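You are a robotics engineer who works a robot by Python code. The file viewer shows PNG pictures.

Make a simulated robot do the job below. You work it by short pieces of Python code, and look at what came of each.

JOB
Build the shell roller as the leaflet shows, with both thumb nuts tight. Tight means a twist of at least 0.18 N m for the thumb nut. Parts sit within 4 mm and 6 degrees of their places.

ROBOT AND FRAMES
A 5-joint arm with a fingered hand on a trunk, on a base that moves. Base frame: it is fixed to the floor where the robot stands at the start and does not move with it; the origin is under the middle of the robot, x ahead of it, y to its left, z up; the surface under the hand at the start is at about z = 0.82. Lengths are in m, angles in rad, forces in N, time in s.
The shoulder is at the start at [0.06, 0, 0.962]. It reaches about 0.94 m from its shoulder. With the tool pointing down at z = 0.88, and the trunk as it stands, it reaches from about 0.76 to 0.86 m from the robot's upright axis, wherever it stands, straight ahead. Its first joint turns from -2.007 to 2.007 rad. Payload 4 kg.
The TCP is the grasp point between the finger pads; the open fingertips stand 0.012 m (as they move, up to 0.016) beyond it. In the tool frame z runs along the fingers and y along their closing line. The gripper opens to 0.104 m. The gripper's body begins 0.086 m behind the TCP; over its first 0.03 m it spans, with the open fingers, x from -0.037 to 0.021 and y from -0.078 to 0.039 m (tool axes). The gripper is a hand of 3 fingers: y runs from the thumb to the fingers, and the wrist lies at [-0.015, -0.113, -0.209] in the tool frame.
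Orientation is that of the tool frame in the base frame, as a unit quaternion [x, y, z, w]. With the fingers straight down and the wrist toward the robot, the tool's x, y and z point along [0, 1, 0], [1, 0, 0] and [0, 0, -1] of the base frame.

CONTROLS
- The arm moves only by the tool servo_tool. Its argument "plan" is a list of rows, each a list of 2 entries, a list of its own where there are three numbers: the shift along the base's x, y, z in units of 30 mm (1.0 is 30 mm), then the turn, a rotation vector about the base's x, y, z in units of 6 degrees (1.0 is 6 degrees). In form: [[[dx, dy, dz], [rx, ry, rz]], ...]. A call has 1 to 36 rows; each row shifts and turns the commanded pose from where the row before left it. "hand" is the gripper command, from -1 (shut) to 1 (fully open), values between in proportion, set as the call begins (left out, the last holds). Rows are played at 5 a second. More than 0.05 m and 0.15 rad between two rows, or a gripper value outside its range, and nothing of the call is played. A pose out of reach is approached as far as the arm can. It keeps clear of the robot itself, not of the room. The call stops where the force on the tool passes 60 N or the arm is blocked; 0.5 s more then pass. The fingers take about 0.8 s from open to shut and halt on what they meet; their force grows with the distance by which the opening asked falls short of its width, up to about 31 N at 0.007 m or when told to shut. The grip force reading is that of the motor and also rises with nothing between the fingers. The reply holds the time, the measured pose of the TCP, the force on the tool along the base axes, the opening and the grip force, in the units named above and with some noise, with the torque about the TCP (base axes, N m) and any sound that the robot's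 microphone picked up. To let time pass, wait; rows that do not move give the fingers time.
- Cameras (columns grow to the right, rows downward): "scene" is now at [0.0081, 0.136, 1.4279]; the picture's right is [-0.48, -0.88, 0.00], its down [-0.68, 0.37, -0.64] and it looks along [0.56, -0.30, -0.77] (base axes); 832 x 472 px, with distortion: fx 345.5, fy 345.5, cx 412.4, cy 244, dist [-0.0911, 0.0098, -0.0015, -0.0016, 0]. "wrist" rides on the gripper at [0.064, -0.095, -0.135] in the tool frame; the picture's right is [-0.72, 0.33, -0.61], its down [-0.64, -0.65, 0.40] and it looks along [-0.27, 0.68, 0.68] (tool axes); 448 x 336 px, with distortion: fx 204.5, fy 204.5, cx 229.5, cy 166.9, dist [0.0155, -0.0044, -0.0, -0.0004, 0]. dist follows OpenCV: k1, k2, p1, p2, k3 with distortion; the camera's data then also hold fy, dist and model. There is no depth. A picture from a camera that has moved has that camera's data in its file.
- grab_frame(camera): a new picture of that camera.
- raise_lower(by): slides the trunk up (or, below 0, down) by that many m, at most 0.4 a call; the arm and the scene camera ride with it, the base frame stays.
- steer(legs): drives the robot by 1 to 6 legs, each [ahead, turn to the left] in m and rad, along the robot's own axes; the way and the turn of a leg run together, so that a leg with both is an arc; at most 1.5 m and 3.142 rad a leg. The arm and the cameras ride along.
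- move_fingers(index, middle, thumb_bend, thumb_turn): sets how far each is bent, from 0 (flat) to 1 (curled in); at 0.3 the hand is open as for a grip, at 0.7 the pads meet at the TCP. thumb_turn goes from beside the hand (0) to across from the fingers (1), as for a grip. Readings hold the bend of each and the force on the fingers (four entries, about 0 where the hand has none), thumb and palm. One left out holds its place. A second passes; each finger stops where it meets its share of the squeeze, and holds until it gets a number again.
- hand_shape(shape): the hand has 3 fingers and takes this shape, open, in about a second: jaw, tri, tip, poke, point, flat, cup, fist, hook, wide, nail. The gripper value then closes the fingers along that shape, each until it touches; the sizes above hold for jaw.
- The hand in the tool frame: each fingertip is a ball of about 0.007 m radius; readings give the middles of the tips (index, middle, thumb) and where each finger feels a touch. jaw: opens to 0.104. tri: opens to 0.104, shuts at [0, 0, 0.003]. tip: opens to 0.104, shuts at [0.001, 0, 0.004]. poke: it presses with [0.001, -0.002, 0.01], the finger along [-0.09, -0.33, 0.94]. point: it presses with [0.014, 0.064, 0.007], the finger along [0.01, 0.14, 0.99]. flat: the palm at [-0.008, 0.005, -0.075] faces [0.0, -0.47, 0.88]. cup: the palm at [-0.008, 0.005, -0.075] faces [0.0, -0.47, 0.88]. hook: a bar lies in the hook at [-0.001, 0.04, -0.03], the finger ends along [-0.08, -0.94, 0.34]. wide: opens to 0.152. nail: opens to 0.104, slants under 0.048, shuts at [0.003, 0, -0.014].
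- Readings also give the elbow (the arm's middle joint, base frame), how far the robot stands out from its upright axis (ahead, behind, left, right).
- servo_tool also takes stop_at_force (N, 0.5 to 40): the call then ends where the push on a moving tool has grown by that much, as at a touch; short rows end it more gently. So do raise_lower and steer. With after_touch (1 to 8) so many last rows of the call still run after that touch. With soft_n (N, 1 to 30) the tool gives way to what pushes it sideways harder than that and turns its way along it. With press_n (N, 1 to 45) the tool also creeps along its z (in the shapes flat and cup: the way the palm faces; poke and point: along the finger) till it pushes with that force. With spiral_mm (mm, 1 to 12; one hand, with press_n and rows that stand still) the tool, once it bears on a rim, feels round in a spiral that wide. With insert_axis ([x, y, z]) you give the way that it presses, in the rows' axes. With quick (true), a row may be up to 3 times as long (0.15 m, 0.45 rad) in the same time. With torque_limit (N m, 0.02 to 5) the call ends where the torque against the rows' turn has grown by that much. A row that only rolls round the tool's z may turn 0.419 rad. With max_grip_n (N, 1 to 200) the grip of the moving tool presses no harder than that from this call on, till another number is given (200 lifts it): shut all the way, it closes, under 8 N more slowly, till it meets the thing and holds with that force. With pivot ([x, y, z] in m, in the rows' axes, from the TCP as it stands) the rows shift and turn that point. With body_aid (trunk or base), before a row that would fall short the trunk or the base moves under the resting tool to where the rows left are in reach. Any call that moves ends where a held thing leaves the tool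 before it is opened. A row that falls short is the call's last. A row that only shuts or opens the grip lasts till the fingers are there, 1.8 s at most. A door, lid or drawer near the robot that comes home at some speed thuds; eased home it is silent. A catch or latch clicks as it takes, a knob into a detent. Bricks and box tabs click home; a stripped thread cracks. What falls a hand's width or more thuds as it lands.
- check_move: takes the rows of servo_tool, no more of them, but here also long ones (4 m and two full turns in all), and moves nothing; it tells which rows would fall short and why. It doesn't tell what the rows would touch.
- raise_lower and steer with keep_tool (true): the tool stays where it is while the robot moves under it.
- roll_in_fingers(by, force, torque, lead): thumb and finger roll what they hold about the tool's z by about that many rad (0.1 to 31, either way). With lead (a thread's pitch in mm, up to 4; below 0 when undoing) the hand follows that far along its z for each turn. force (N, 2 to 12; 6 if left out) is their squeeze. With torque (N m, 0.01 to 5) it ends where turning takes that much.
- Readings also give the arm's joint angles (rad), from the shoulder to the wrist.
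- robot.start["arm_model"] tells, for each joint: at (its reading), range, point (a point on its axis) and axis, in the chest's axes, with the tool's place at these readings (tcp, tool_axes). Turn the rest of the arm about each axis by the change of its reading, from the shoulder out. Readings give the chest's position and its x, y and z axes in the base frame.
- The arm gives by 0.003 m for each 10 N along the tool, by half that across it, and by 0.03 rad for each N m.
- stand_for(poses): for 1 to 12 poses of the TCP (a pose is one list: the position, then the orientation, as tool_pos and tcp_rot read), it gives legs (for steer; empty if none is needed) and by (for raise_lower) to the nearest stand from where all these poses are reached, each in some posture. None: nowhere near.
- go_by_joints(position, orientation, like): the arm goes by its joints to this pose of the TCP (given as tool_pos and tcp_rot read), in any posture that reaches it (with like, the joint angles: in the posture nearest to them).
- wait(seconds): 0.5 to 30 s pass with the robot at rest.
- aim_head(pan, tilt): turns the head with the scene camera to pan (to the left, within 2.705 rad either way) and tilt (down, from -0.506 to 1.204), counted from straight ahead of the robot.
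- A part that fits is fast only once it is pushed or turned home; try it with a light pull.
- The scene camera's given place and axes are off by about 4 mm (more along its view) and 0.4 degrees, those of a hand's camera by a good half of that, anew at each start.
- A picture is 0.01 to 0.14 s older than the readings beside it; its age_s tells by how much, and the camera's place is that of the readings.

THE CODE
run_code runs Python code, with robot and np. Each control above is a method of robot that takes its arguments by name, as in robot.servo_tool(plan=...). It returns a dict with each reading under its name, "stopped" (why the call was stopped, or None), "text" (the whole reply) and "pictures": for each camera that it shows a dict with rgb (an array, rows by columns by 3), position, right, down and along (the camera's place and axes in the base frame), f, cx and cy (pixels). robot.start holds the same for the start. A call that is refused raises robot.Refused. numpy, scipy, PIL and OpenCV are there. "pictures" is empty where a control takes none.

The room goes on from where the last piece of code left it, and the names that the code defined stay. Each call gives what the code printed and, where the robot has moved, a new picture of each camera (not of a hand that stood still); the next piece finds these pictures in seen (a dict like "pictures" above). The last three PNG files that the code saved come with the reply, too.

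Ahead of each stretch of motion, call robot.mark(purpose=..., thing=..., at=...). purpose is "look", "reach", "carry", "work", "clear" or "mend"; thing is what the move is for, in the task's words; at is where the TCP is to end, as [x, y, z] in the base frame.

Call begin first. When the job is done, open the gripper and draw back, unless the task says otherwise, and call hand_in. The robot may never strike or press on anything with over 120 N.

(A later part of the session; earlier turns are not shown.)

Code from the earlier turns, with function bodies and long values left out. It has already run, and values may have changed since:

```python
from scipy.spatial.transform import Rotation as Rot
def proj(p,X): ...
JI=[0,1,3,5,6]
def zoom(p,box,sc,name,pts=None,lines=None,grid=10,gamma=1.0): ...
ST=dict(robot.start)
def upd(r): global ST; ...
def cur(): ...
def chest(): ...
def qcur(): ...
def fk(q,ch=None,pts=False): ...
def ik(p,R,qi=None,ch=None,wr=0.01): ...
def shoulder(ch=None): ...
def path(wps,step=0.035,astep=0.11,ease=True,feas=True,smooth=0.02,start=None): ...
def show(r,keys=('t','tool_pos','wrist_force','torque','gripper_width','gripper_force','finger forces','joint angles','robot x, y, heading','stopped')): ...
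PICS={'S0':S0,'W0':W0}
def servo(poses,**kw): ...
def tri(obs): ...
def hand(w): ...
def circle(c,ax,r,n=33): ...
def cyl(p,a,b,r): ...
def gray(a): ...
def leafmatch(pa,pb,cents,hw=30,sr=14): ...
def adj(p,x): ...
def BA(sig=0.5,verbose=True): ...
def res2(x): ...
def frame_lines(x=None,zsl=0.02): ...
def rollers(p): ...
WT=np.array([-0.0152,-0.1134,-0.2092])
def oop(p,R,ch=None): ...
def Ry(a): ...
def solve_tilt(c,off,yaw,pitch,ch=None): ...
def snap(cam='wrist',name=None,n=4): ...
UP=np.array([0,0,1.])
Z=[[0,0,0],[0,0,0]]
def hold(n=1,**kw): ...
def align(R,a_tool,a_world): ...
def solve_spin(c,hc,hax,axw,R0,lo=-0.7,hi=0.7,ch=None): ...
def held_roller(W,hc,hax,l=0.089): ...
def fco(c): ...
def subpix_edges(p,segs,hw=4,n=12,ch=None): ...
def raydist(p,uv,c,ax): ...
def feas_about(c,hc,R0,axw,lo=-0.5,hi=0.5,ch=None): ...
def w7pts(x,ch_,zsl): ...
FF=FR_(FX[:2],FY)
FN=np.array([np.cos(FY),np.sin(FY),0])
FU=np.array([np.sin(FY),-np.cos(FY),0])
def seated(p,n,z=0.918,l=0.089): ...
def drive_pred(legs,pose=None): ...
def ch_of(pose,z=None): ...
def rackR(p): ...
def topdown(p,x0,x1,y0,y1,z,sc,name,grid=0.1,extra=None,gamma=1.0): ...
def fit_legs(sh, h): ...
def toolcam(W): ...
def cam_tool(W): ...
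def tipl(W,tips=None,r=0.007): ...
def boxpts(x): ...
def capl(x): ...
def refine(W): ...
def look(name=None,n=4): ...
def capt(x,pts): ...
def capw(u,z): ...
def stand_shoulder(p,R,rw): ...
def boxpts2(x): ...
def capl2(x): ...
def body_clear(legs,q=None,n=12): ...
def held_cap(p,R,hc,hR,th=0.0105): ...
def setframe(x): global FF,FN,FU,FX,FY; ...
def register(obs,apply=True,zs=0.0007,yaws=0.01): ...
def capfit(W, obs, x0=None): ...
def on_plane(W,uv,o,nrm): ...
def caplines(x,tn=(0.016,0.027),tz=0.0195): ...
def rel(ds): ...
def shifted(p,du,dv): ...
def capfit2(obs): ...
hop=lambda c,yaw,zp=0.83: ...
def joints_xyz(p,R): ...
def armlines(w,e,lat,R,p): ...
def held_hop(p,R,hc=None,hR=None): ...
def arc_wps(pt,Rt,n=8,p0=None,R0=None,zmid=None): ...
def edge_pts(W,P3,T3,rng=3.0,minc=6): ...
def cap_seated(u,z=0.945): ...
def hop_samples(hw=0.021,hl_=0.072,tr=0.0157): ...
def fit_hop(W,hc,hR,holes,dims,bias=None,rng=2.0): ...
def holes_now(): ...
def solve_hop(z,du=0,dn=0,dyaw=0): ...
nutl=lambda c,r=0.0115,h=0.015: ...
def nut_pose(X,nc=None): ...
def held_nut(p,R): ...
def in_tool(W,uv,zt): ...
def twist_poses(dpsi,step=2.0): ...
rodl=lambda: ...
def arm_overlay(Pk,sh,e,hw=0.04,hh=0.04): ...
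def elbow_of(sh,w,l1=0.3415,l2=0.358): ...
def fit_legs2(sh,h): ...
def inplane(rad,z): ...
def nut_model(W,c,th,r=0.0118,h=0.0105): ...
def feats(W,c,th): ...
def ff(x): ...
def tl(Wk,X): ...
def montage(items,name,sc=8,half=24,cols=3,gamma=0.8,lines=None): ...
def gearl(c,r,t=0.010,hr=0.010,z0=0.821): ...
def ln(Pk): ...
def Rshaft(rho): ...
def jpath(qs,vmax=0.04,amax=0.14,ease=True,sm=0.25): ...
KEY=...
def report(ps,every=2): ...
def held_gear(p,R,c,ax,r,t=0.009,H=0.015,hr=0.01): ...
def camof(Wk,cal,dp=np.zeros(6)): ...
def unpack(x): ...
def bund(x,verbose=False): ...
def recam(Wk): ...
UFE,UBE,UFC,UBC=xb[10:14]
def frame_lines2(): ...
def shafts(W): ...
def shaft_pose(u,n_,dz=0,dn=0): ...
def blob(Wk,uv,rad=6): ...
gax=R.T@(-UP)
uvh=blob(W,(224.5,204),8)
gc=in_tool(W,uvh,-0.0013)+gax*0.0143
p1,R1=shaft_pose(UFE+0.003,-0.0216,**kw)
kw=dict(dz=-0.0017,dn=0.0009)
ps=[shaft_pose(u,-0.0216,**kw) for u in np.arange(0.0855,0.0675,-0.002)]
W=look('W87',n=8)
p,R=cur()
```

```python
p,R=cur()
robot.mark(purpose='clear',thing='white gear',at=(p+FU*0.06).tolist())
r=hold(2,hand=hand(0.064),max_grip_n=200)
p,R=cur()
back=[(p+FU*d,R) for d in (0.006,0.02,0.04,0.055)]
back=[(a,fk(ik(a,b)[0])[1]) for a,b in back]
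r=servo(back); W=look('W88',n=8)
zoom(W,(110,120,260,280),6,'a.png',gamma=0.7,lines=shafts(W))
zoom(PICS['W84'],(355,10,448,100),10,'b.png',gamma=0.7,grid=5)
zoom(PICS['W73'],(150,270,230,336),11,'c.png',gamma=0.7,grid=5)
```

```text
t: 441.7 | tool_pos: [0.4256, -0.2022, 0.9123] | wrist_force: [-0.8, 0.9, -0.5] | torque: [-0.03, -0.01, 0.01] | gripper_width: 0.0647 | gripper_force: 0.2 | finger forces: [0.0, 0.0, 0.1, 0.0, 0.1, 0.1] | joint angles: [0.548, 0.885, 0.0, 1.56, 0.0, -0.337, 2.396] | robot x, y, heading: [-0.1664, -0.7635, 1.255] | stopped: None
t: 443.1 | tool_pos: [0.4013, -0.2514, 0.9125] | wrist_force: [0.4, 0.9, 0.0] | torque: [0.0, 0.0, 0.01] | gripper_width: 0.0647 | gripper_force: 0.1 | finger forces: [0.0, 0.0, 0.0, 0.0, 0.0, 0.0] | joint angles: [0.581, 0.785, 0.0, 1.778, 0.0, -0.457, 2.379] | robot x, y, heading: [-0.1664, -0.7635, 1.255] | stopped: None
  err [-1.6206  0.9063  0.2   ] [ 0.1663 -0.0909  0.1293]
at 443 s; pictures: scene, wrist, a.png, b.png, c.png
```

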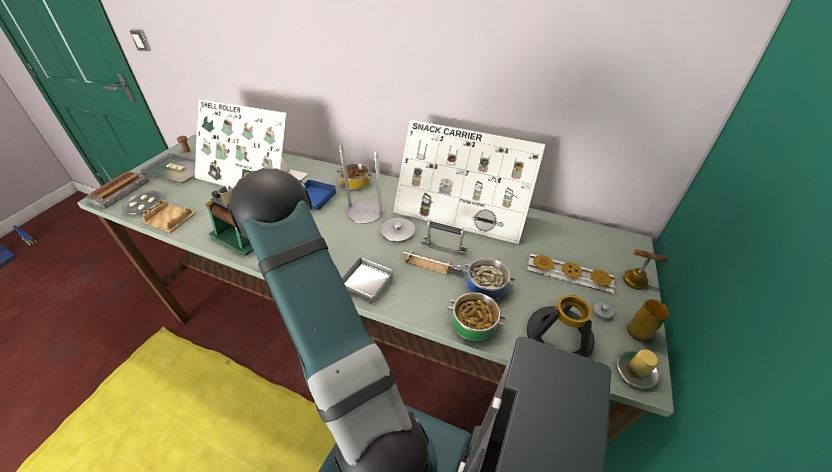

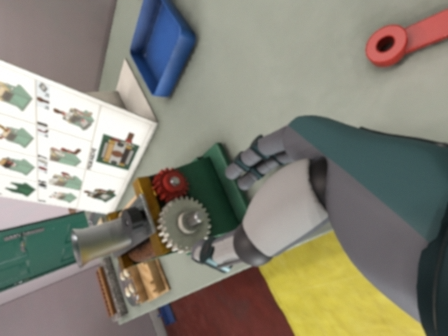

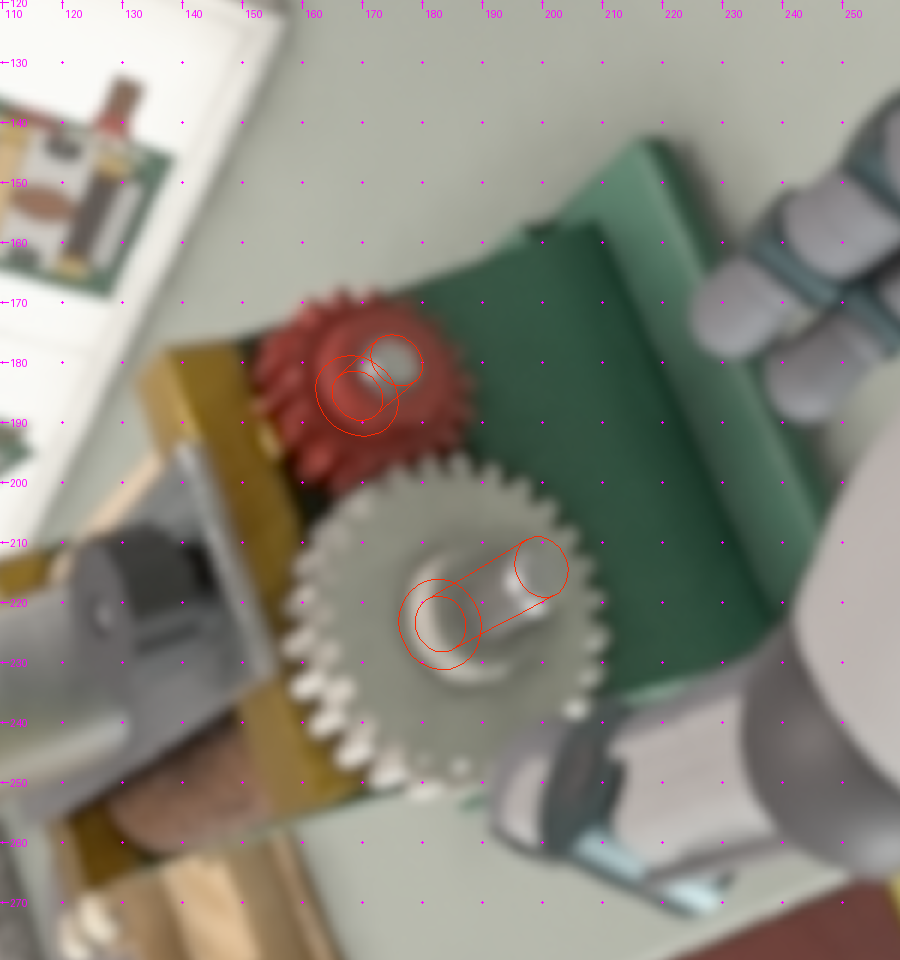

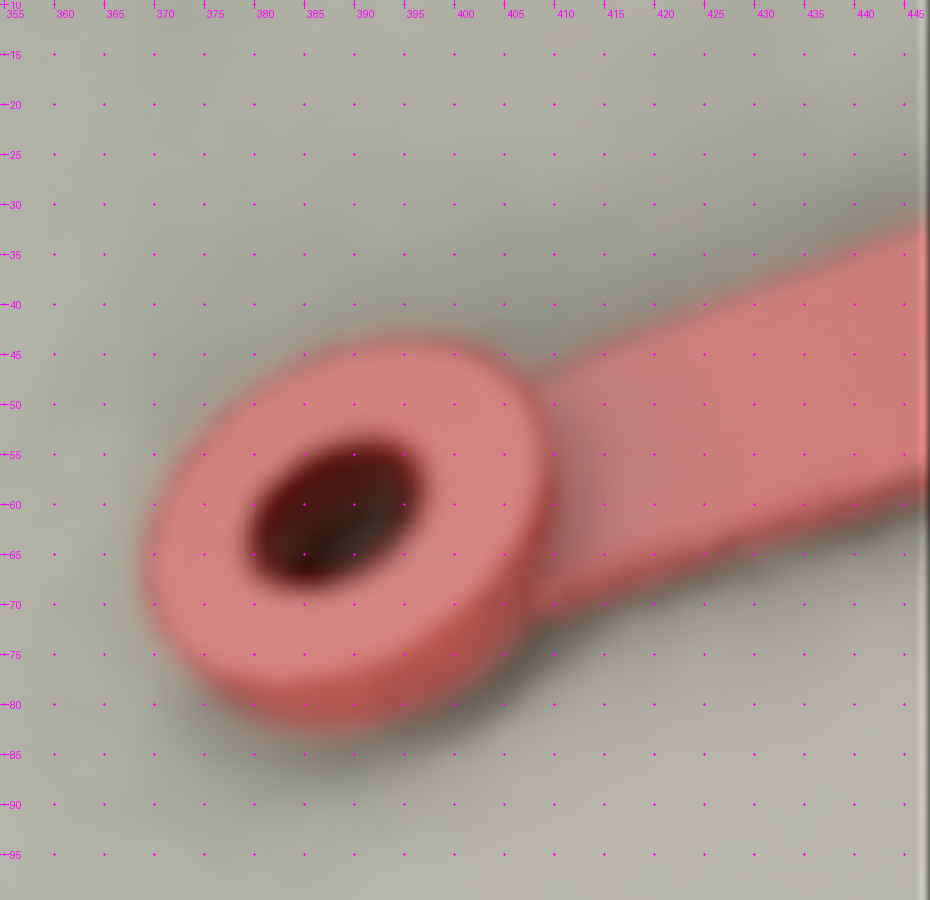

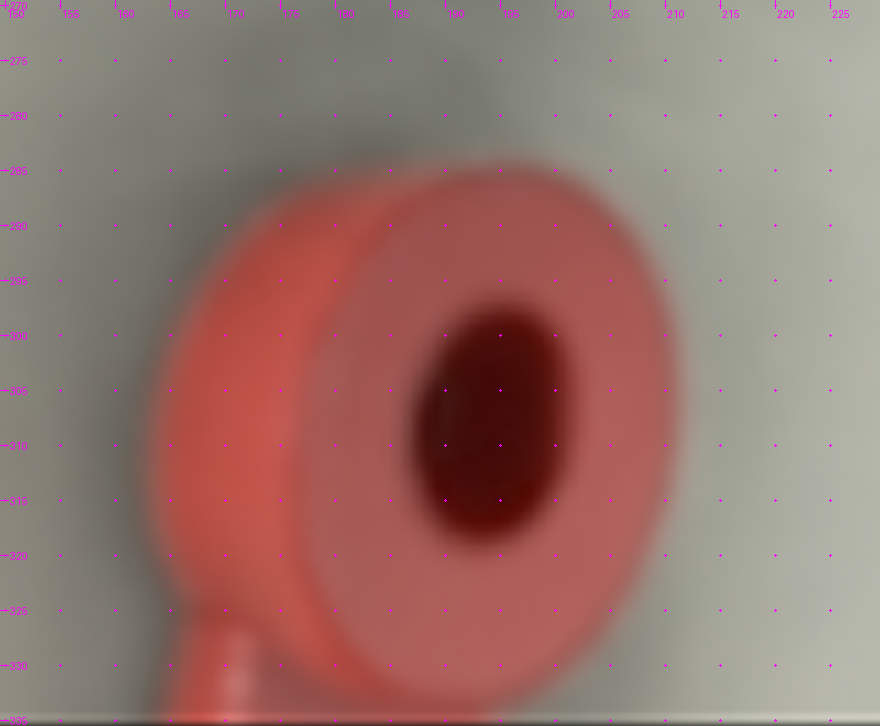

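```python
ob=[(PICS['W84'],(388.2,61)),(PICS['W73'],(194.3,308)),(PICS['W88'],blob(PICS['W88'],(386,44),11)),(PICS['W71'],blob(PICS['W71'],(156,298),9))]
t_=tri(ob); print(t_); CK=t_[0]
def crank_lines(c,ax,arm,hr=0.0122,H=0.0135,at=0.006,L=0.06,hh=0.05):
    # c: hub top centre; ax: from hub top to flat side; arm: unit along the arm
    s=np.cross(ax,arm); b=c+ax*H
    return [circle(c,ax,hr),circle(b,ax,hr),circle(c,ax,0.0052),circle(b,ax,0.0052)]+[np.array([b-ax*h+s*0.008,b-ax*h+s*0.008+arm*(L+0.008),b-ax*h-s*0.008+arm*(L+0.008),b-ax*h-s*0.008]) for h in (0,at)]+[circle(b+arm*L-ax*h,ax,0.009) for h in (0.008,hh)]
CA=np.radians(-133.6); carm=np.array([np.cos(CA),np.sin(CA),0])
zoom(PICS['W84'],(355,10,448,100),10,'b.png',gamma=0.7,grid=5,lines=crank_lines(CK,-UP,carm))
zoom(PICS['W73'],(150,270,230,336),11,'c.png',gamma=0.7,grid=5,lines=crank_lines(CK,-UP,carm))
zoom(PICS['W44'],(70,245,150,336),10,'a.png',gamma=0.7,grid=5,lines=crank_lines(CK,-UP,carm))
def crank_plan(pose,gam,verbose=True):
    ch=ch_of(pose); yaw=CA+np.radians(gam)
    off=np.array([-0.0005,0,0.0035]); c=np.r_[CK[:2],0.8305]
    pp,Rp,phi=solve_tilt(c,off,yaw,np.radians(1.5),ch)
    hcK=Rp.T@(CK-UP*0.0135-pp); hax=Rp.T@(-UP); harm=Rp.T@carm
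    Ra=align(Rshaft(np.radians(90)),hax,-FU); res=[]
    for u in (0.125,0.105,0.088):
        X=FF(u,-0.0216,0.9155); ts=np.radians(np.arange(-70,71,1.0)); g_=lambda t:Rot.from_rotvec(-FU*t).as_matrix()@Ra
        o=np.array([oop(X-g_(t)@hcK,g_(t),ch) for t in ts]); ang=np.array([np.degrees(np.arctan2(-(g_(t)@harm)@FN,-(g_(t)@harm)[2])) for t in ts])
        zc=[i for i in range(len(ts)-1) if o[i]*o[i+1]<0]
        res.append(([(int(ang[i]),round((X-g_(ts[i])@hcK+g_(ts[i])@WT)[2],3)) for i in zc],round(np.degrees(np.abs(o).min()),1)))
    return np.degrees(phi),res
for L in (0.16,0.19,0.22,0.24,0.26):
    pose=drive_pred([[L,0]]); print(L,np.round(pose,3),crank_plan(pose,122))
```

```text
(array([ 0.3932, -0.402 ,  0.838 ]), [[0.5, 0.3], [-0.0, 0.2], [-1.1, -0.1], [-0.1, 0.3]])
0.16 [-0.115 -0.613  1.256] (np.float64(21.65516841910067), [([(21, np.float64(0.803)), (101, np.float64(0.994))], np.float64(0.0)), ([(18, np.float64(0.798))], np.float64(0.1)), ([(15, np.float64(0.793))], np.float64(0.1))])
0.19 [-0.105 -0.584  1.256] (np.float64(18.918408902660257), [([(28, np.float64(0.825)), (89, np.float64(0.97))], np.float64(0.1)), ([(24, np.float64(0.817)), (93, np.float64(0.98))], np.float64(0.1)), ([(21, np.float64(0.812)), (96, np.float64(0.986))], np.float64(0.0))])
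0.22 [-0.096 -0.555  1.256] (np.float64(16.18756140314158), [([(44, np.float64(0.869)), (67, np.float64(0.924))], np.float64(0.0)), ([(34, np.float64(0.847)), (77, np.float64(0.948))], np.float64(0.0)), ([(29, np.float64(0.836)), (82, np.float64(0.96))], np.float64(0.1))])
0.24 [-0.09  -0.536  1.256] (np.float64(14.367053834042084), [([], np.float64(3.2)), ([], np.float64(0.6)), ([(40, np.float64(0.866)), (68, np.float64(0.931))], np.float64(0.0))])
0.26 [-0.084 -0.517  1.256] (np.float64(12.544418503759276), [([], np.float64(7.5)), ([], np.float64(4.6)), ([], np.float64(2.4))])
at 443 s; pictures: b.png, c.png, a.png
```

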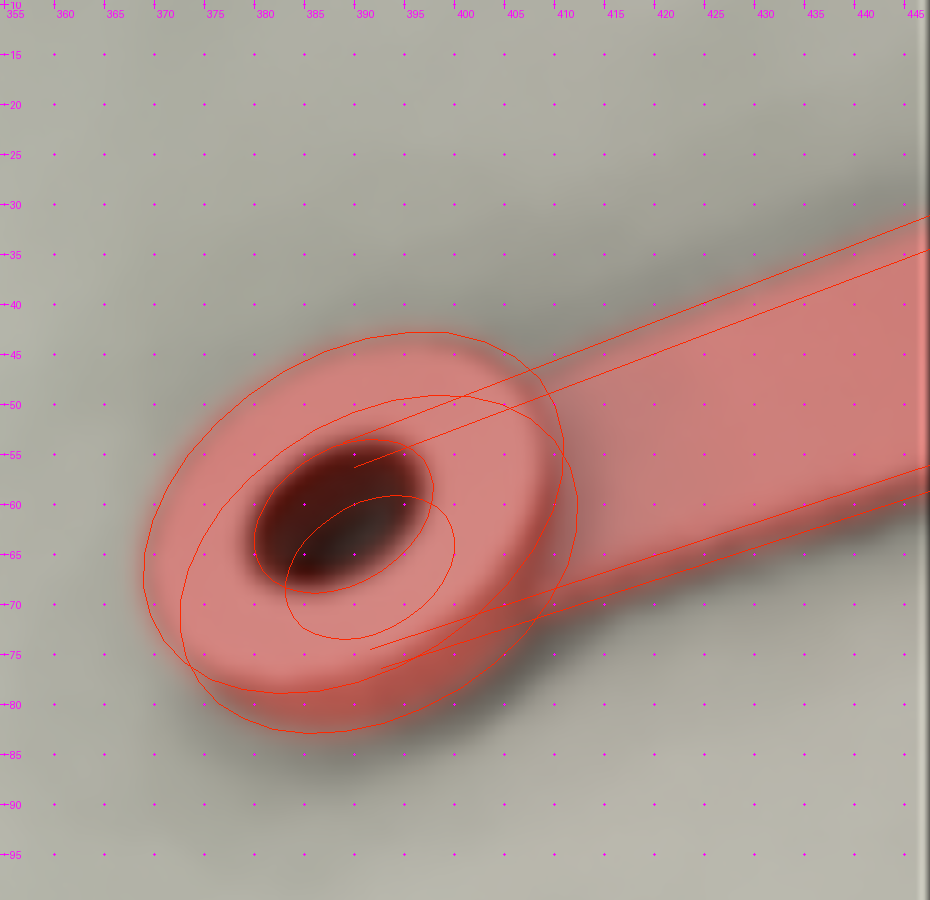

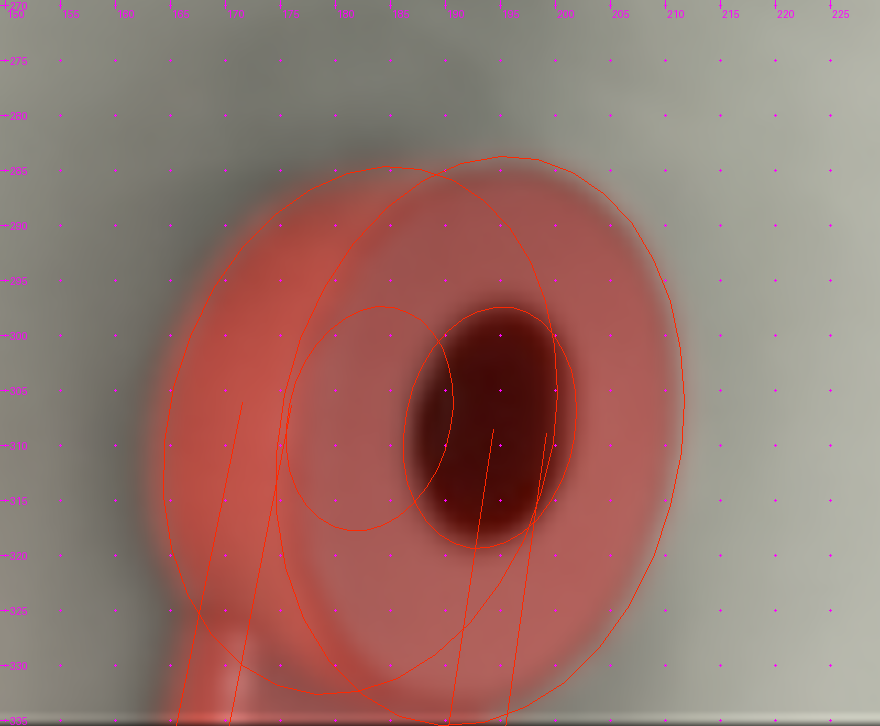

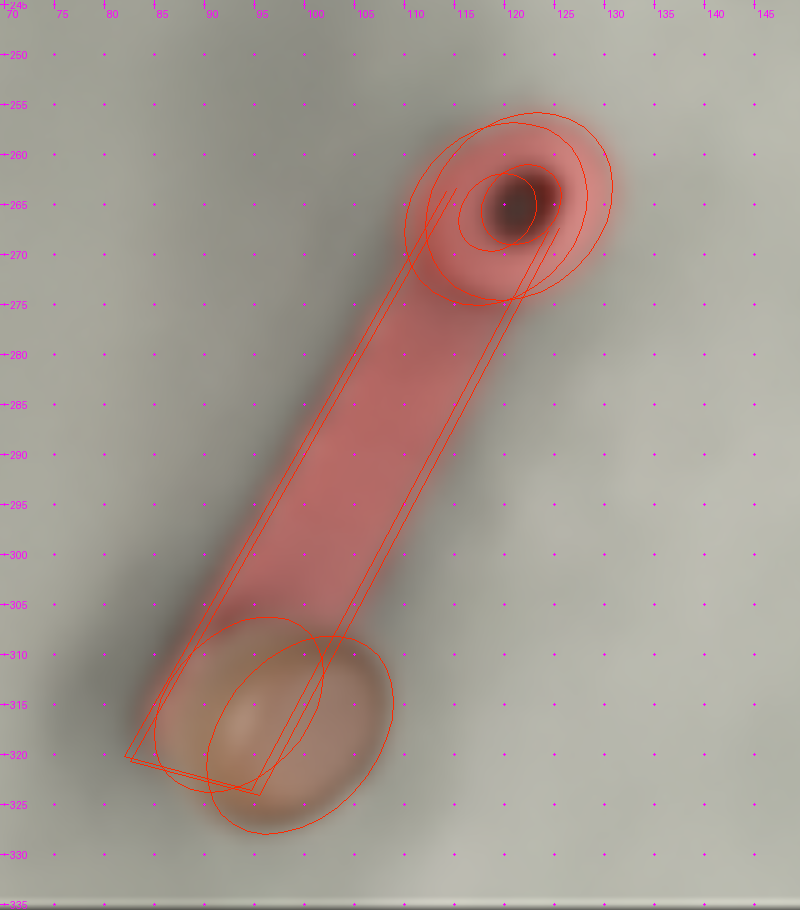

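```python
HK=0.0162
def crank_grasp(ch,gam,pitch):
    yaw=CA+np.radians(gam); off=np.array([-0.001,0,0.0036]); c=np.r_[CK[:2],0.8315]
    return solve_tilt(c,off,yaw,np.radians(pitch),ch)
def crank_sols(ch,hcK,hax,harm,u,z=0.9155,dn=0):
    Ra=align(Rshaft(np.radians(90)),hax,-FU); X=FF(u,-0.0216+dn,z); ts=np.radians(np.arange(-70,71,0.25)); g_=lambda t:Rot.from_rotvec(-FU*t).as_matrix()@Ra
    Gs=[g_(t) for t in ts]; o=np.array([oop(X-G_@hcK,G_,ch) for G_ in Gs]); ang=np.array([np.degrees(np.arctan2(-(G_@harm)@FN,-(G_@harm)[2])) for G_ in Gs])
    zc=[i for i in range(len(ts)-1) if o[i]*o[i+1]<0]
    if not zc: zc=[int(np.abs(o).argmin())]
    return sorted([(ang[i],X-Gs[i]@hcK,Gs[i],np.degrees(o[i])) for i in zc],key=lambda a:a[0])
def crank_eval(ch,gam,pitch):
    pp,Rp,phi=crank_grasp(ch,gam,pitch); hcK=Rp.T@(CK-UP*HK-pp); hax=Rp.T@(-UP); harm=Rp.T@carm
    return round(np.degrees(phi),1),[(lambda s:(int(s[0]),round((s[1]+s[2]@WT)[2],3),round(s[3],1)))(crank_sols(ch,hcK,hax,harm,u)[0]) for u in (0.125,0.105,0.088)]
for L in (0.21,0.22,0.23):
    for pitch in (0,1.5,3): print(L,pitch,crank_eval(ch_of(drive_pred([[L,0]])),124,pitch))
pose=drive_pred([[0.22,0]]); ch=ch_of(pose); pp,Rp,phi=crank_grasp(ch,124,1.5)
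qh=ik(pp+UP*0.1,Rp,np.array([1.0,0.3,2.0,0.2,0.3]),ch)[0]; print(qh)
q0=qcur(); qm=(q0+qh)/2; qm[1]-=0.22
ps=jpath([qm,qh],sm=0.6); print(len(ps)); report(ps)
```

```text
0.21 0 (np.float64(14.9), [(57, np.float64(0.898), np.float64(1.5)), (46, np.float64(0.874), np.float64(0.0)), (37, np.float64(0.855), np.float64(0.1))])
0.21 1.5 (np.float64(15.4), [(44, np.float64(0.867), np.float64(0.0)), (35, np.float64(0.848), np.float64(0.0)), (29, np.float64(0.837), np.float64(0.0))])
0.21 3 (np.float64(15.9), [(33, np.float64(0.843), np.float64(0.1)), (27, np.float64(0.831), np.float64(0.0)), (23, np.float64(0.823), np.float64(0.1))])
0.22 0 (np.float64(14.1), [(56, np.float64(0.899), np.float64(3.5)), (56, np.float64(0.899), np.float64(1.1)), (45, np.float64(0.874), np.float64(0.0))])
0.22 1.5 (np.float64(14.6), [(56, np.float64(0.899), np.float64(0.7)), (40, np.float64(0.863), np.float64(0.0)), (33, np.float64(0.848), np.float64(0.0))])
0.22 3 (np.float64(15.0), [(39, np.float64(0.859), np.float64(0.0)), (31, np.float64(0.841), np.float64(0.1)), (26, np.float64(0.831), np.float64(0.1))])
0.23 0 (np.float64(13.2), [(55, np.float64(0.899), np.float64(5.5)), (55, np.float64(0.899), np.float64(2.9)), (55, np.float64(0.899), np.float64(1.0))])
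0.23 1.5 (np.float64(13.7), [(55, np.float64(0.9), np.float64(2.7)), (55, np.float64(0.899), np.float64(0.2)), (39, np.float64(0.863), np.float64(0.0))])
0.23 3 (np.float64(14.1), [(51, np.float64(0.89), np.float64(0.0)), (36, np.float64(0.855), np.float64(0.0)), (30, np.float64(0.842), np.float64(0.1))])
[ 1.1115  0.1844  2.2967 -0.0516  0.3949]
15
tipI[ 207  -53 1116] tipT[ 259  -72 1117] knuck[ 189  -34 1178] thb[ 285  -87 1197] cam[ 293 -167 1267] wrist[ 339 -100 1336]
tipI[ 259  -33 1152] tipT[ 313  -46 1154] knuck[ 236  -24 1214] thb[ 337  -68 1233] cam[ 351 -155 1293] wrist[ 385  -92 1373]
tipI[ 322  -16 1188] tipT[ 376  -22 1192] knuck[ 293  -20 1248] thb[ 398  -52 1269] cam[ 420 -145 1318] wrist[ 439  -91 1408]
tipI[ 392   -3 1205] tipT[ 446   -1 1217] knuck[ 358  -20 1260] thb[ 463  -39 1292] cam[ 495 -133 1331] wrist[ 493  -91 1429]
tipI[ 459    5 1204] tipT[ 509   14 1225] knuck[ 420  -23 1250] thb[ 521  -28 1298] cam[ 562 -120 1334] wrist[ 538  -90 1434]
tipI[ 518    9 1187] tipT[ 561   26 1217] knuck[ 477  -28 1224] thb[ 567  -19 1290] cam[ 618 -104 1330] wrist[ 572  -86 1424]
tipI[ 568    9 1158] tipT[ 602   33 1195] knuck[ 529  -36 1189] thb[ 603  -10 1269] cam[ 662  -85 1319] wrist[ 597  -76 1404]
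tipI[ 599    5 1141] tipT[ 625   34 1180] knuck[ 563  -44 1169] thb[ 625   -8 1255] cam[ 687  -73 1313] wrist[ 613  -71 1391]
tipI[ 599    5 1141] tipT[ 625   34 1180] knuck[ 563  -44 1169] thb[ 625   -8 1255] cam[ 687  -73 1313] wrist[ 613  -71 1391]
at 443 s; pictures: none, as the robot has not moved
```

```python
print(qcur(),fk(qcur())[0],cur()[0]); print(jpath.Q[:3])
```

```text
[ 0.581  0.785  1.778 -0.457  2.379] [ 0.3319 -0.3064  1.1178] [ 0.401  -0.2509  0.9129]
[[ 0.5959  0.7558  1.7926 -0.4456  2.3233]
 [ 0.6226  0.7034  1.8187 -0.4252  2.2235]
 [ 0.6564  0.6371  1.8517 -0.3994  2.0971]]
at 443 s; pictures: none, as the robot has not moved
```

```python
q0=np.array(robot.start['arm_model']['at'],float)[JI]
print(fk(qcur())[0],cur()[0])
pose=drive_pred([[0.22,0]]); chN=ch_of(pose); pp,Rp,phi=crank_grasp(chN,124,2)
qh=ik(pp+UP*0.1,Rp,np.array([1.0,0.3,2.0,0.2,0.3]),chN)[0]; print(qh)
qm=(qcur()+qh)/2; qm[1]-=0.08
ps=jpath([qm,qh],sm=0.6); print(len(ps)); report(ps)
```

```text
[ 0.402  -0.2518  0.9093] [ 0.401  -0.2509  0.9129]
[ 1.1115  0.1831  2.3034 -0.0662  0.3948]
15
tipI[139   4 900] tipT[137 -35 938] knuck[202  10 877] thb[215 -56 966] cam[ 283  -33 1046] wrist[ 350 -106 1007]
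tipI[176  32 926] tipT[172 -14 956] knuck[240  45 913] thb[247 -36 990] cam[ 303  -24 1081] wrist[ 380  -84 1039]
tipI[221  57 948] tipT[217   6 969] knuck[285  76 949] thb[ 288  -17 1010] cam[ 328  -19 1109] wrist[ 417  -65 1071]
tipI[272  75 958] tipT[270  21 970] knuck[333  98 974] thb[ 335   -4 1020] cam[ 358  -20 1123] wrist[ 455  -52 1095]
tipI[328  85 959] tipT[329  30 962] knuck[381 111 989] thb[ 386    4 1021] cam[ 391  -24 1124] wrist[ 495  -44 1112]
tipI[386  88 950] tipT[393  33 949] knuck[429 116 993] thb[ 440    7 1015] cam[ 428  -33 1114] wrist[ 534  -41 1122]
tipI[447  83 936] tipT[462  30 933] knuck[476 112 989] thb[ 497    3 1006] cam[ 470  -46 1097] wrist[ 573  -42 1127]
tipI[485  77 927] tipT[505  25 925] knuck[504 106 984] thb[ 533   -1 1001] cam[ 499  -57 1086] wrist[ 596  -45 1130]
tipI[485  77 927] tipT[505  25 925] knuck[504 106 984] thb[ 533   -1 1001] cam[ 499  -57 1086] wrist[ 596  -45 1130]
at 443 s; pictures: none, as the robot has not moved
```

```python
robot.mark(purpose='reach',thing='crank',at=pp.tolist())
r=servo(ps,hand=hand(0.046))
r=upd(robot.steer(legs=[[0.22,0]])); show(r); print(shoulder(),pose)
W=look('W89',n=8); p,R=cur(); S=snap('scene','SH1',n=8)
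uv=proj(W,CK[None])[0].astype(int); print(uv)
zoom(W,(uv[0]-60,uv[1]-35,uv[0]+60,uv[1]+85),8,'a.png',gamma=0.8,grid=5,lines=crank_lines(CK,-UP,carm,hr=0.0118,H=HK))
```

```text
t: 446.5 | tool_pos: [0.3278, -0.6135, 0.9354] | wrist_force: [-0.2, 0.2, -0.9] | torque: [0.01, -0.01, -0.01] | gripper_width: 0.0456 | gripper_force: 0.0 | finger forces: [0.1, 0.1, 0.0, 0.0, 0.0, 0.1] | joint angles: [1.115, 0.194, 0.0, 2.299, 0.0, -0.073, 0.393] | robot x, y, heading: [-0.1664, -0.7635, 1.255] | stopped: None
  err [ 2.7642 -2.3747  0.1663] [-0.106   0.0595 -0.0693]
t: 448.4 | tool_pos: [0.393, -0.3994, 0.9359] | wrist_force: [0.4, -0.3, 0.4] | torque: [-0.03, 0.03, 0.0] | gripper_width: 0.0456 | gripper_force: 0.0 | finger forces: [0.1, 0.0, 0.0, 0.0, 0.1, 0.0] | joint angles: [1.115, 0.192, 0.0, 2.299, 0.0, -0.072, 0.393] | robot x, y, heading: [-0.0968, -0.5549, 1.258] | stopped: None
[-0.0785 -0.4981  1.0619] [-0.096  -0.5555  1.2564]
[192 242]
at 448 s; pictures: scene, wrist, a.png
```

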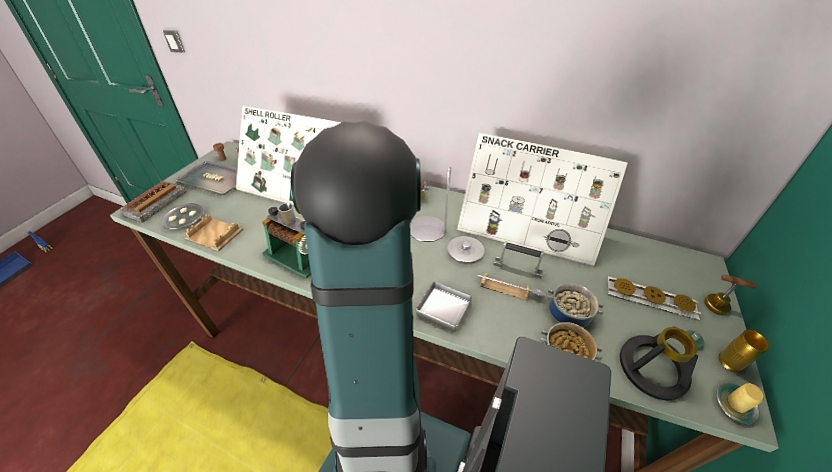

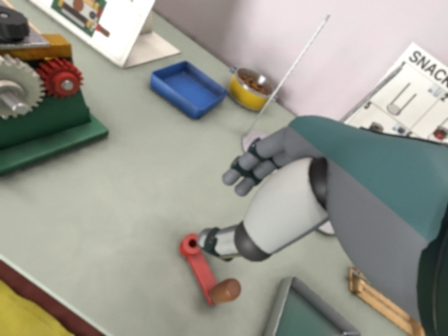

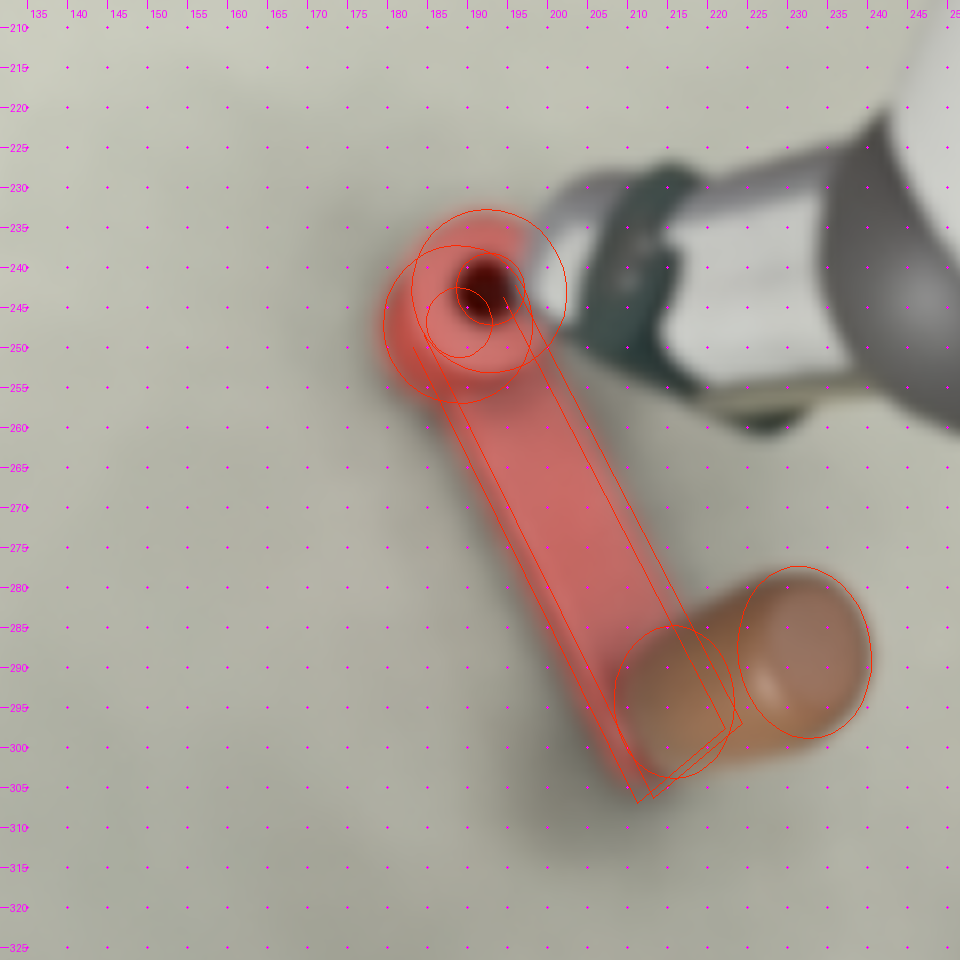

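```python
import inspect
print(cur())
```

```text
(array([ 0.3931, -0.4001,  0.9357]), array([[ 0.149 ,  0.9859,  0.0766],
       [ 0.956 , -0.1635,  0.2436],
       [ 0.2527,  0.037 , -0.9668]]))
at 448 s; pictures: none, as the robot has not moved
```

```python
W=look('W90')
for g in (118,121,124,127):
  for pt in (0,2,4):
    print(g,pt,crank_eval(chest(),g,pt))
print(KEY)
zoom(W,(0,0,448,336),2.5,'a.png',lines=crank_lines(CK,-UP,carm,0.0118,HK))
S=snap('scene','SI1'); zoom(S,(0,0,832,472),1.5,'b.png')
```

```text
118 0 (np.float64(19.1), [(50, np.float64(0.883), np.float64(0.0)), (37, np.float64(0.852), np.float64(0.0)), (31, np.float64(0.84), np.float64(0.0))])
118 2 (np.float64(19.9), [(32, np.float64(0.84), np.float64(0.0)), (26, np.float64(0.827), np.float64(0.1)), (22, np.float64(0.819), np.float64(0.0))])
118 4 (np.float64(20.7), [(23, np.float64(0.818), np.float64(0.0)), (19, np.float64(0.809), np.float64(0.1)), (16, np.float64(0.803), np.float64(0.1))])
121 0 (np.float64(16.5), [(56, np.float64(0.898), np.float64(1.8)), (47, np.float64(0.877), np.float64(0.0)), (37, np.float64(0.856), np.float64(0.0))])
121 2 (np.float64(17.2), [(40, np.float64(0.859), np.float64(0.0)), (32, np.float64(0.841), np.float64(0.0)), (27, np.float64(0.831), np.float64(0.0))])
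121 4 (np.float64(17.9), [(28, np.float64(0.831), np.float64(0.0)), (23, np.float64(0.82), np.float64(0.1)), (19, np.float64(0.813), np.float64(0.0))])
124 0 (np.float64(14.0), [(56, np.float64(0.899), np.float64(3.6)), (56, np.float64(0.898), np.float64(1.2)), (46, np.float64(0.876), np.float64(0.0))])
124 2 (np.float64(14.7), [(53, np.float64(0.891), np.float64(0.0)), (37, np.float64(0.856), np.float64(0.0)), (31, np.float64(0.843), np.float64(0.1))])
124 4 (np.float64(15.3), [(33, np.float64(0.845), np.float64(0.0)), (27, np.float64(0.831), np.float64(0.1)), (23, np.float64(0.823), np.float64(0.0))])
127 0 (np.float64(11.7), [(56, np.float64(0.9), np.float64(5.1)), (56, np.float64(0.9), np.float64(2.7)), (56, np.float64(0.9), np.float64(0.8))])
127 2 (np.float64(12.2), [(56, np.float64(0.9), np.float64(1.5)), (44, np.float64(0.873), np.float64(0.0)), (36, np.float64(0.855), np.float64(0.0))])
127 4 (np.float64(12.8), [(38, np.float64(0.859), np.float64(0.0)), (31, np.float64(0.842), np.float64(0.0)), (26, np.float64(0.832), np.float64(0.0))])
{'tipI': (0.006, 0.025, 0.011), 'tipT': (0, -0.03, 0.01), 'knuck': (-0.005, 0.05, -0.05), 'thb': (0, -0.06, -0.07), 'cam': (np.float64(0.067), np.float64(-0.102), np.float64(-0.142)), 'wrist': (np.float64(-0.0152), np.float64(-0.1134), np.float64(-0.2092))}
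at 448 s; pictures: a.png, b.png
```

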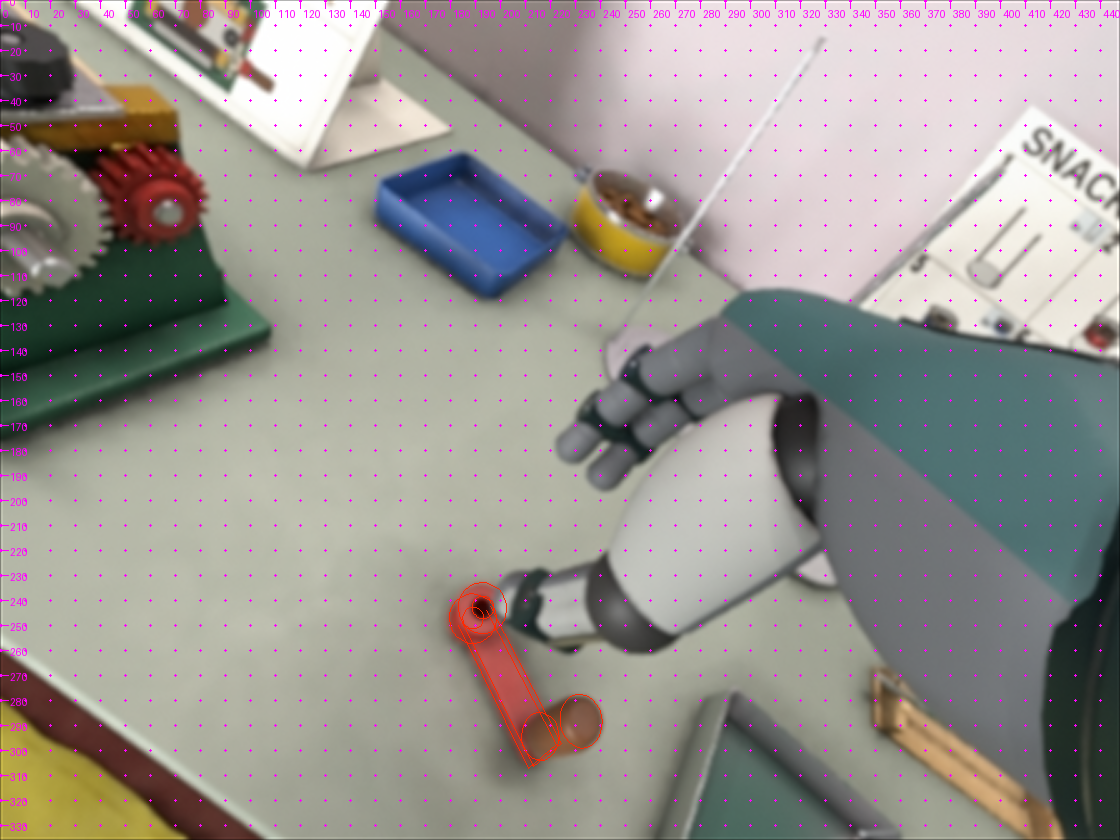

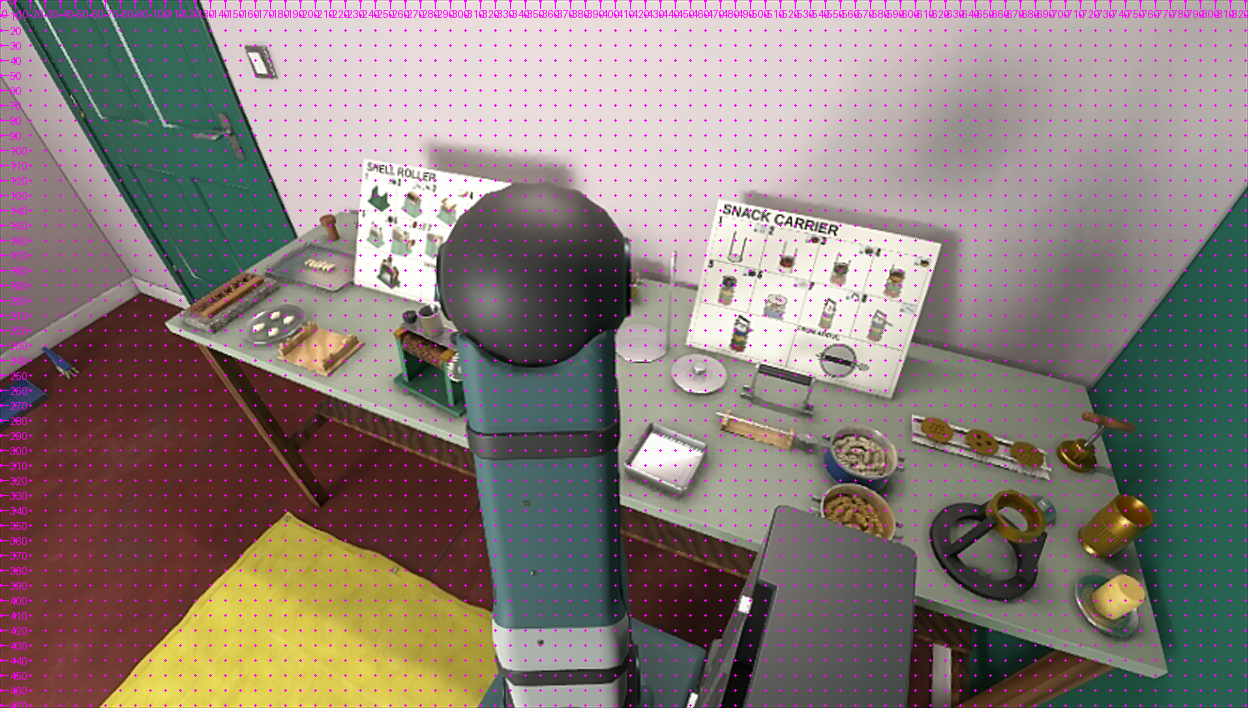

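```python
pp,Rp,phi=crank_grasp(chest(),124,2)
print(pp,np.degrees(phi))
robot.mark(purpose='reach',thing='crank',at=pp.tolist())
ps=path([(pp+UP*0.03,Rp),(pp+UP*0.001,Rp)],step=0.025)
r=servo(ps,hand=hand(0.042))
print({k:r[k] for k in r if 'tip' in k or 'touch' in k})
W=look('W91'); zoom(W,(130,130,330,300),5,'a.png',lines=crank_lines(CK,-UP,carm,0.0118,HK))
```

```text
[ 0.3931 -0.4019  0.8352] 14.673097174381617
t: 449.9 | tool_pos: [0.3915, -0.4017, 0.8383] | wrist_force: [-0.3, 0.3, -0.1] | torque: [0.0, 0.01, 0.0] | gripper_width: 0.0424 | gripper_force: 0.1 | finger forces: [0.0, 0.1, 0.1, 0.1, 0.0, 0.0] | joint angles: [1.117, 0.459, 0.0, 2.323, 0.0, -0.361, 0.393] | robot x, y, heading: [-0.0968, -0.5551, 1.257] | stopped: None
  err [-1.58    0.2094  2.0664] [-0.091  -0.1366  0.1587]
{'fingertips': [[0.0067, 0.0284, 0.0043], [-0.011, 0.0283, 0.0037], [0.0004, -0.0292, 0.0029]]}
at 450 s; pictures: scene, wrist, a.png
```

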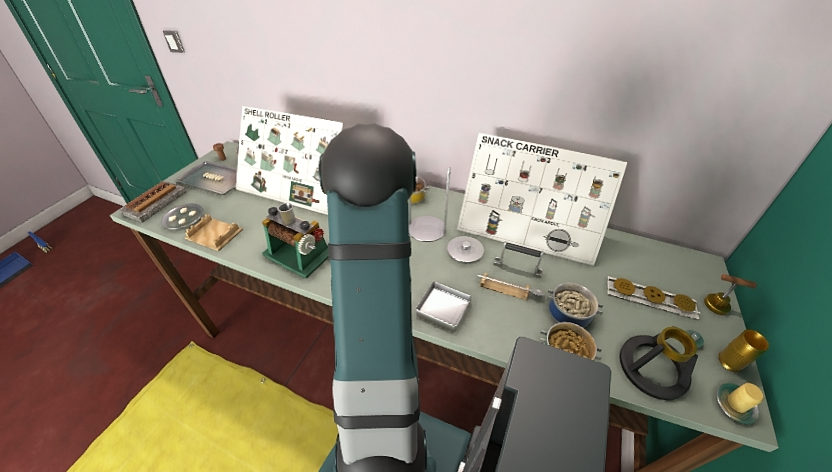

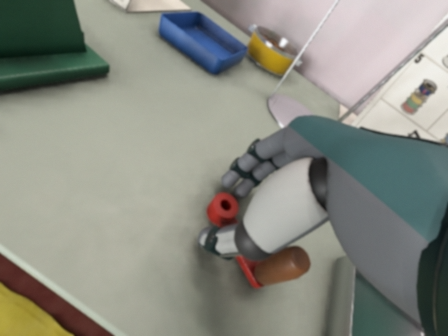

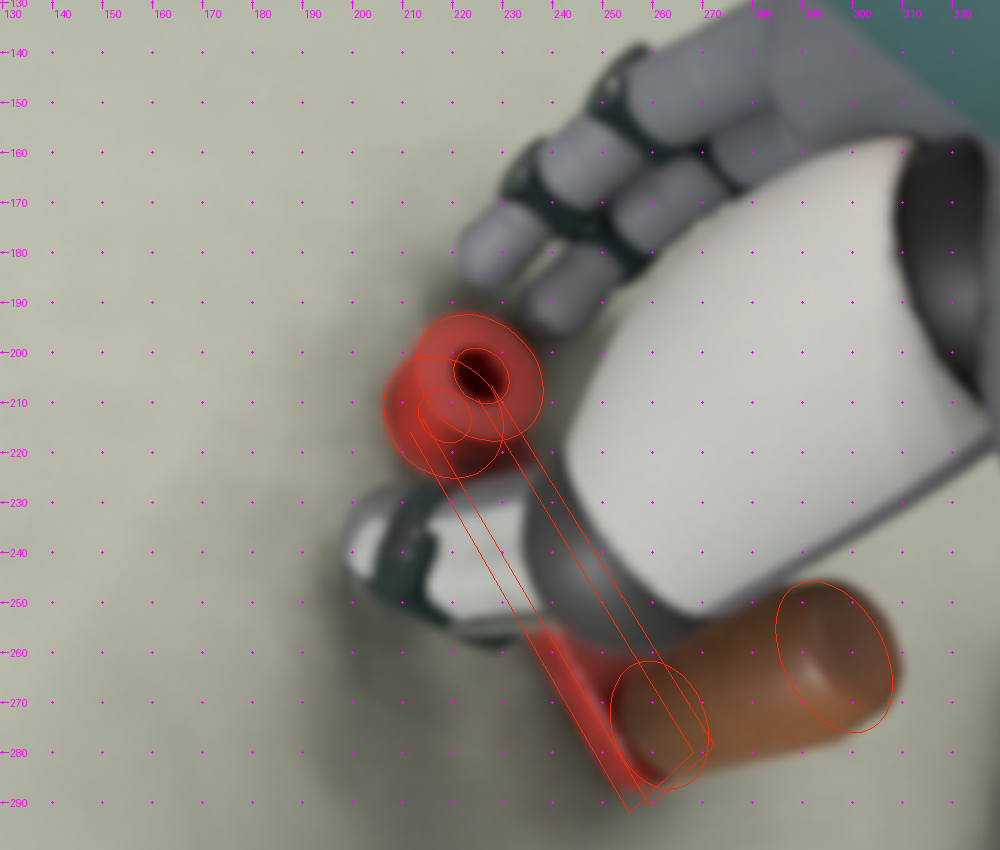

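```python
p,R=cur(); d=pp-p; print(d*1000)
r=upd(robot.servo_tool(plan=rel([d])+[Z],hand=hand(0.034),stop_at_force=4)); show(r); print((cur()[0]-pp)*1000)
r=hold(2,hand=-1,max_grip_n=16)
print({k:r[k] for k in r if 'tip' in k or 'touch' in k})
W=look('W92'); zoom(W,(130,130,330,300),5,'a.png',lines=crank_lines(CK,-UP,carm,0.0118,HK))
```

```text
[ 1.0762 -0.7083 -3.3315]
t: 450.8 | tool_pos: [0.393, -0.4015, 0.833] | wrist_force: [0.7, 0.7, 0.5] | torque: [-0.02, -0.02, -0.01] | gripper_width: 0.0298 | gripper_force: 0.1 | finger forces: [0.9, 0.1, 0.1, 0.0, 0.8, 0.1] | joint angles: [1.119, 0.473, 0.0, 2.318, 0.0, -0.372, 0.391] | robot x, y, heading: [-0.0968, -0.5551, 1.257] | stopped: None
[-0.08    0.4094 -2.2336]
t: 453.1 | tool_pos: [0.3922, -0.4029, 0.8354] | wrist_force: [0.4, -0.4, 2.8] | torque: [-0.02, 0.02, 0.05] | gripper_width: 0.0158 | gripper_force: 12.6 | finger forces: [3.2, 5.6, 0.0, 0.0, 7.8, 0.0] | joint angles: [1.119, 0.471, 0.0, 2.318, 0.0, -0.372, 0.391] | robot x, y, heading: [-0.0968, -0.5551, 1.257] | stopped: None
{'fingertips': [[0.0058, 0.0185, 0.003], [-0.0127, 0.0055, 0.0038], [0.0013, -0.0178, 0.0023]], 'touch': [[0.0073, 0.0127, 0.0031], [-0.0107, 0.0009, 0.0053], [0.0014, -0.0117, 0.0036]]}
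at 453 s; pictures: scene, wrist, a.png
```

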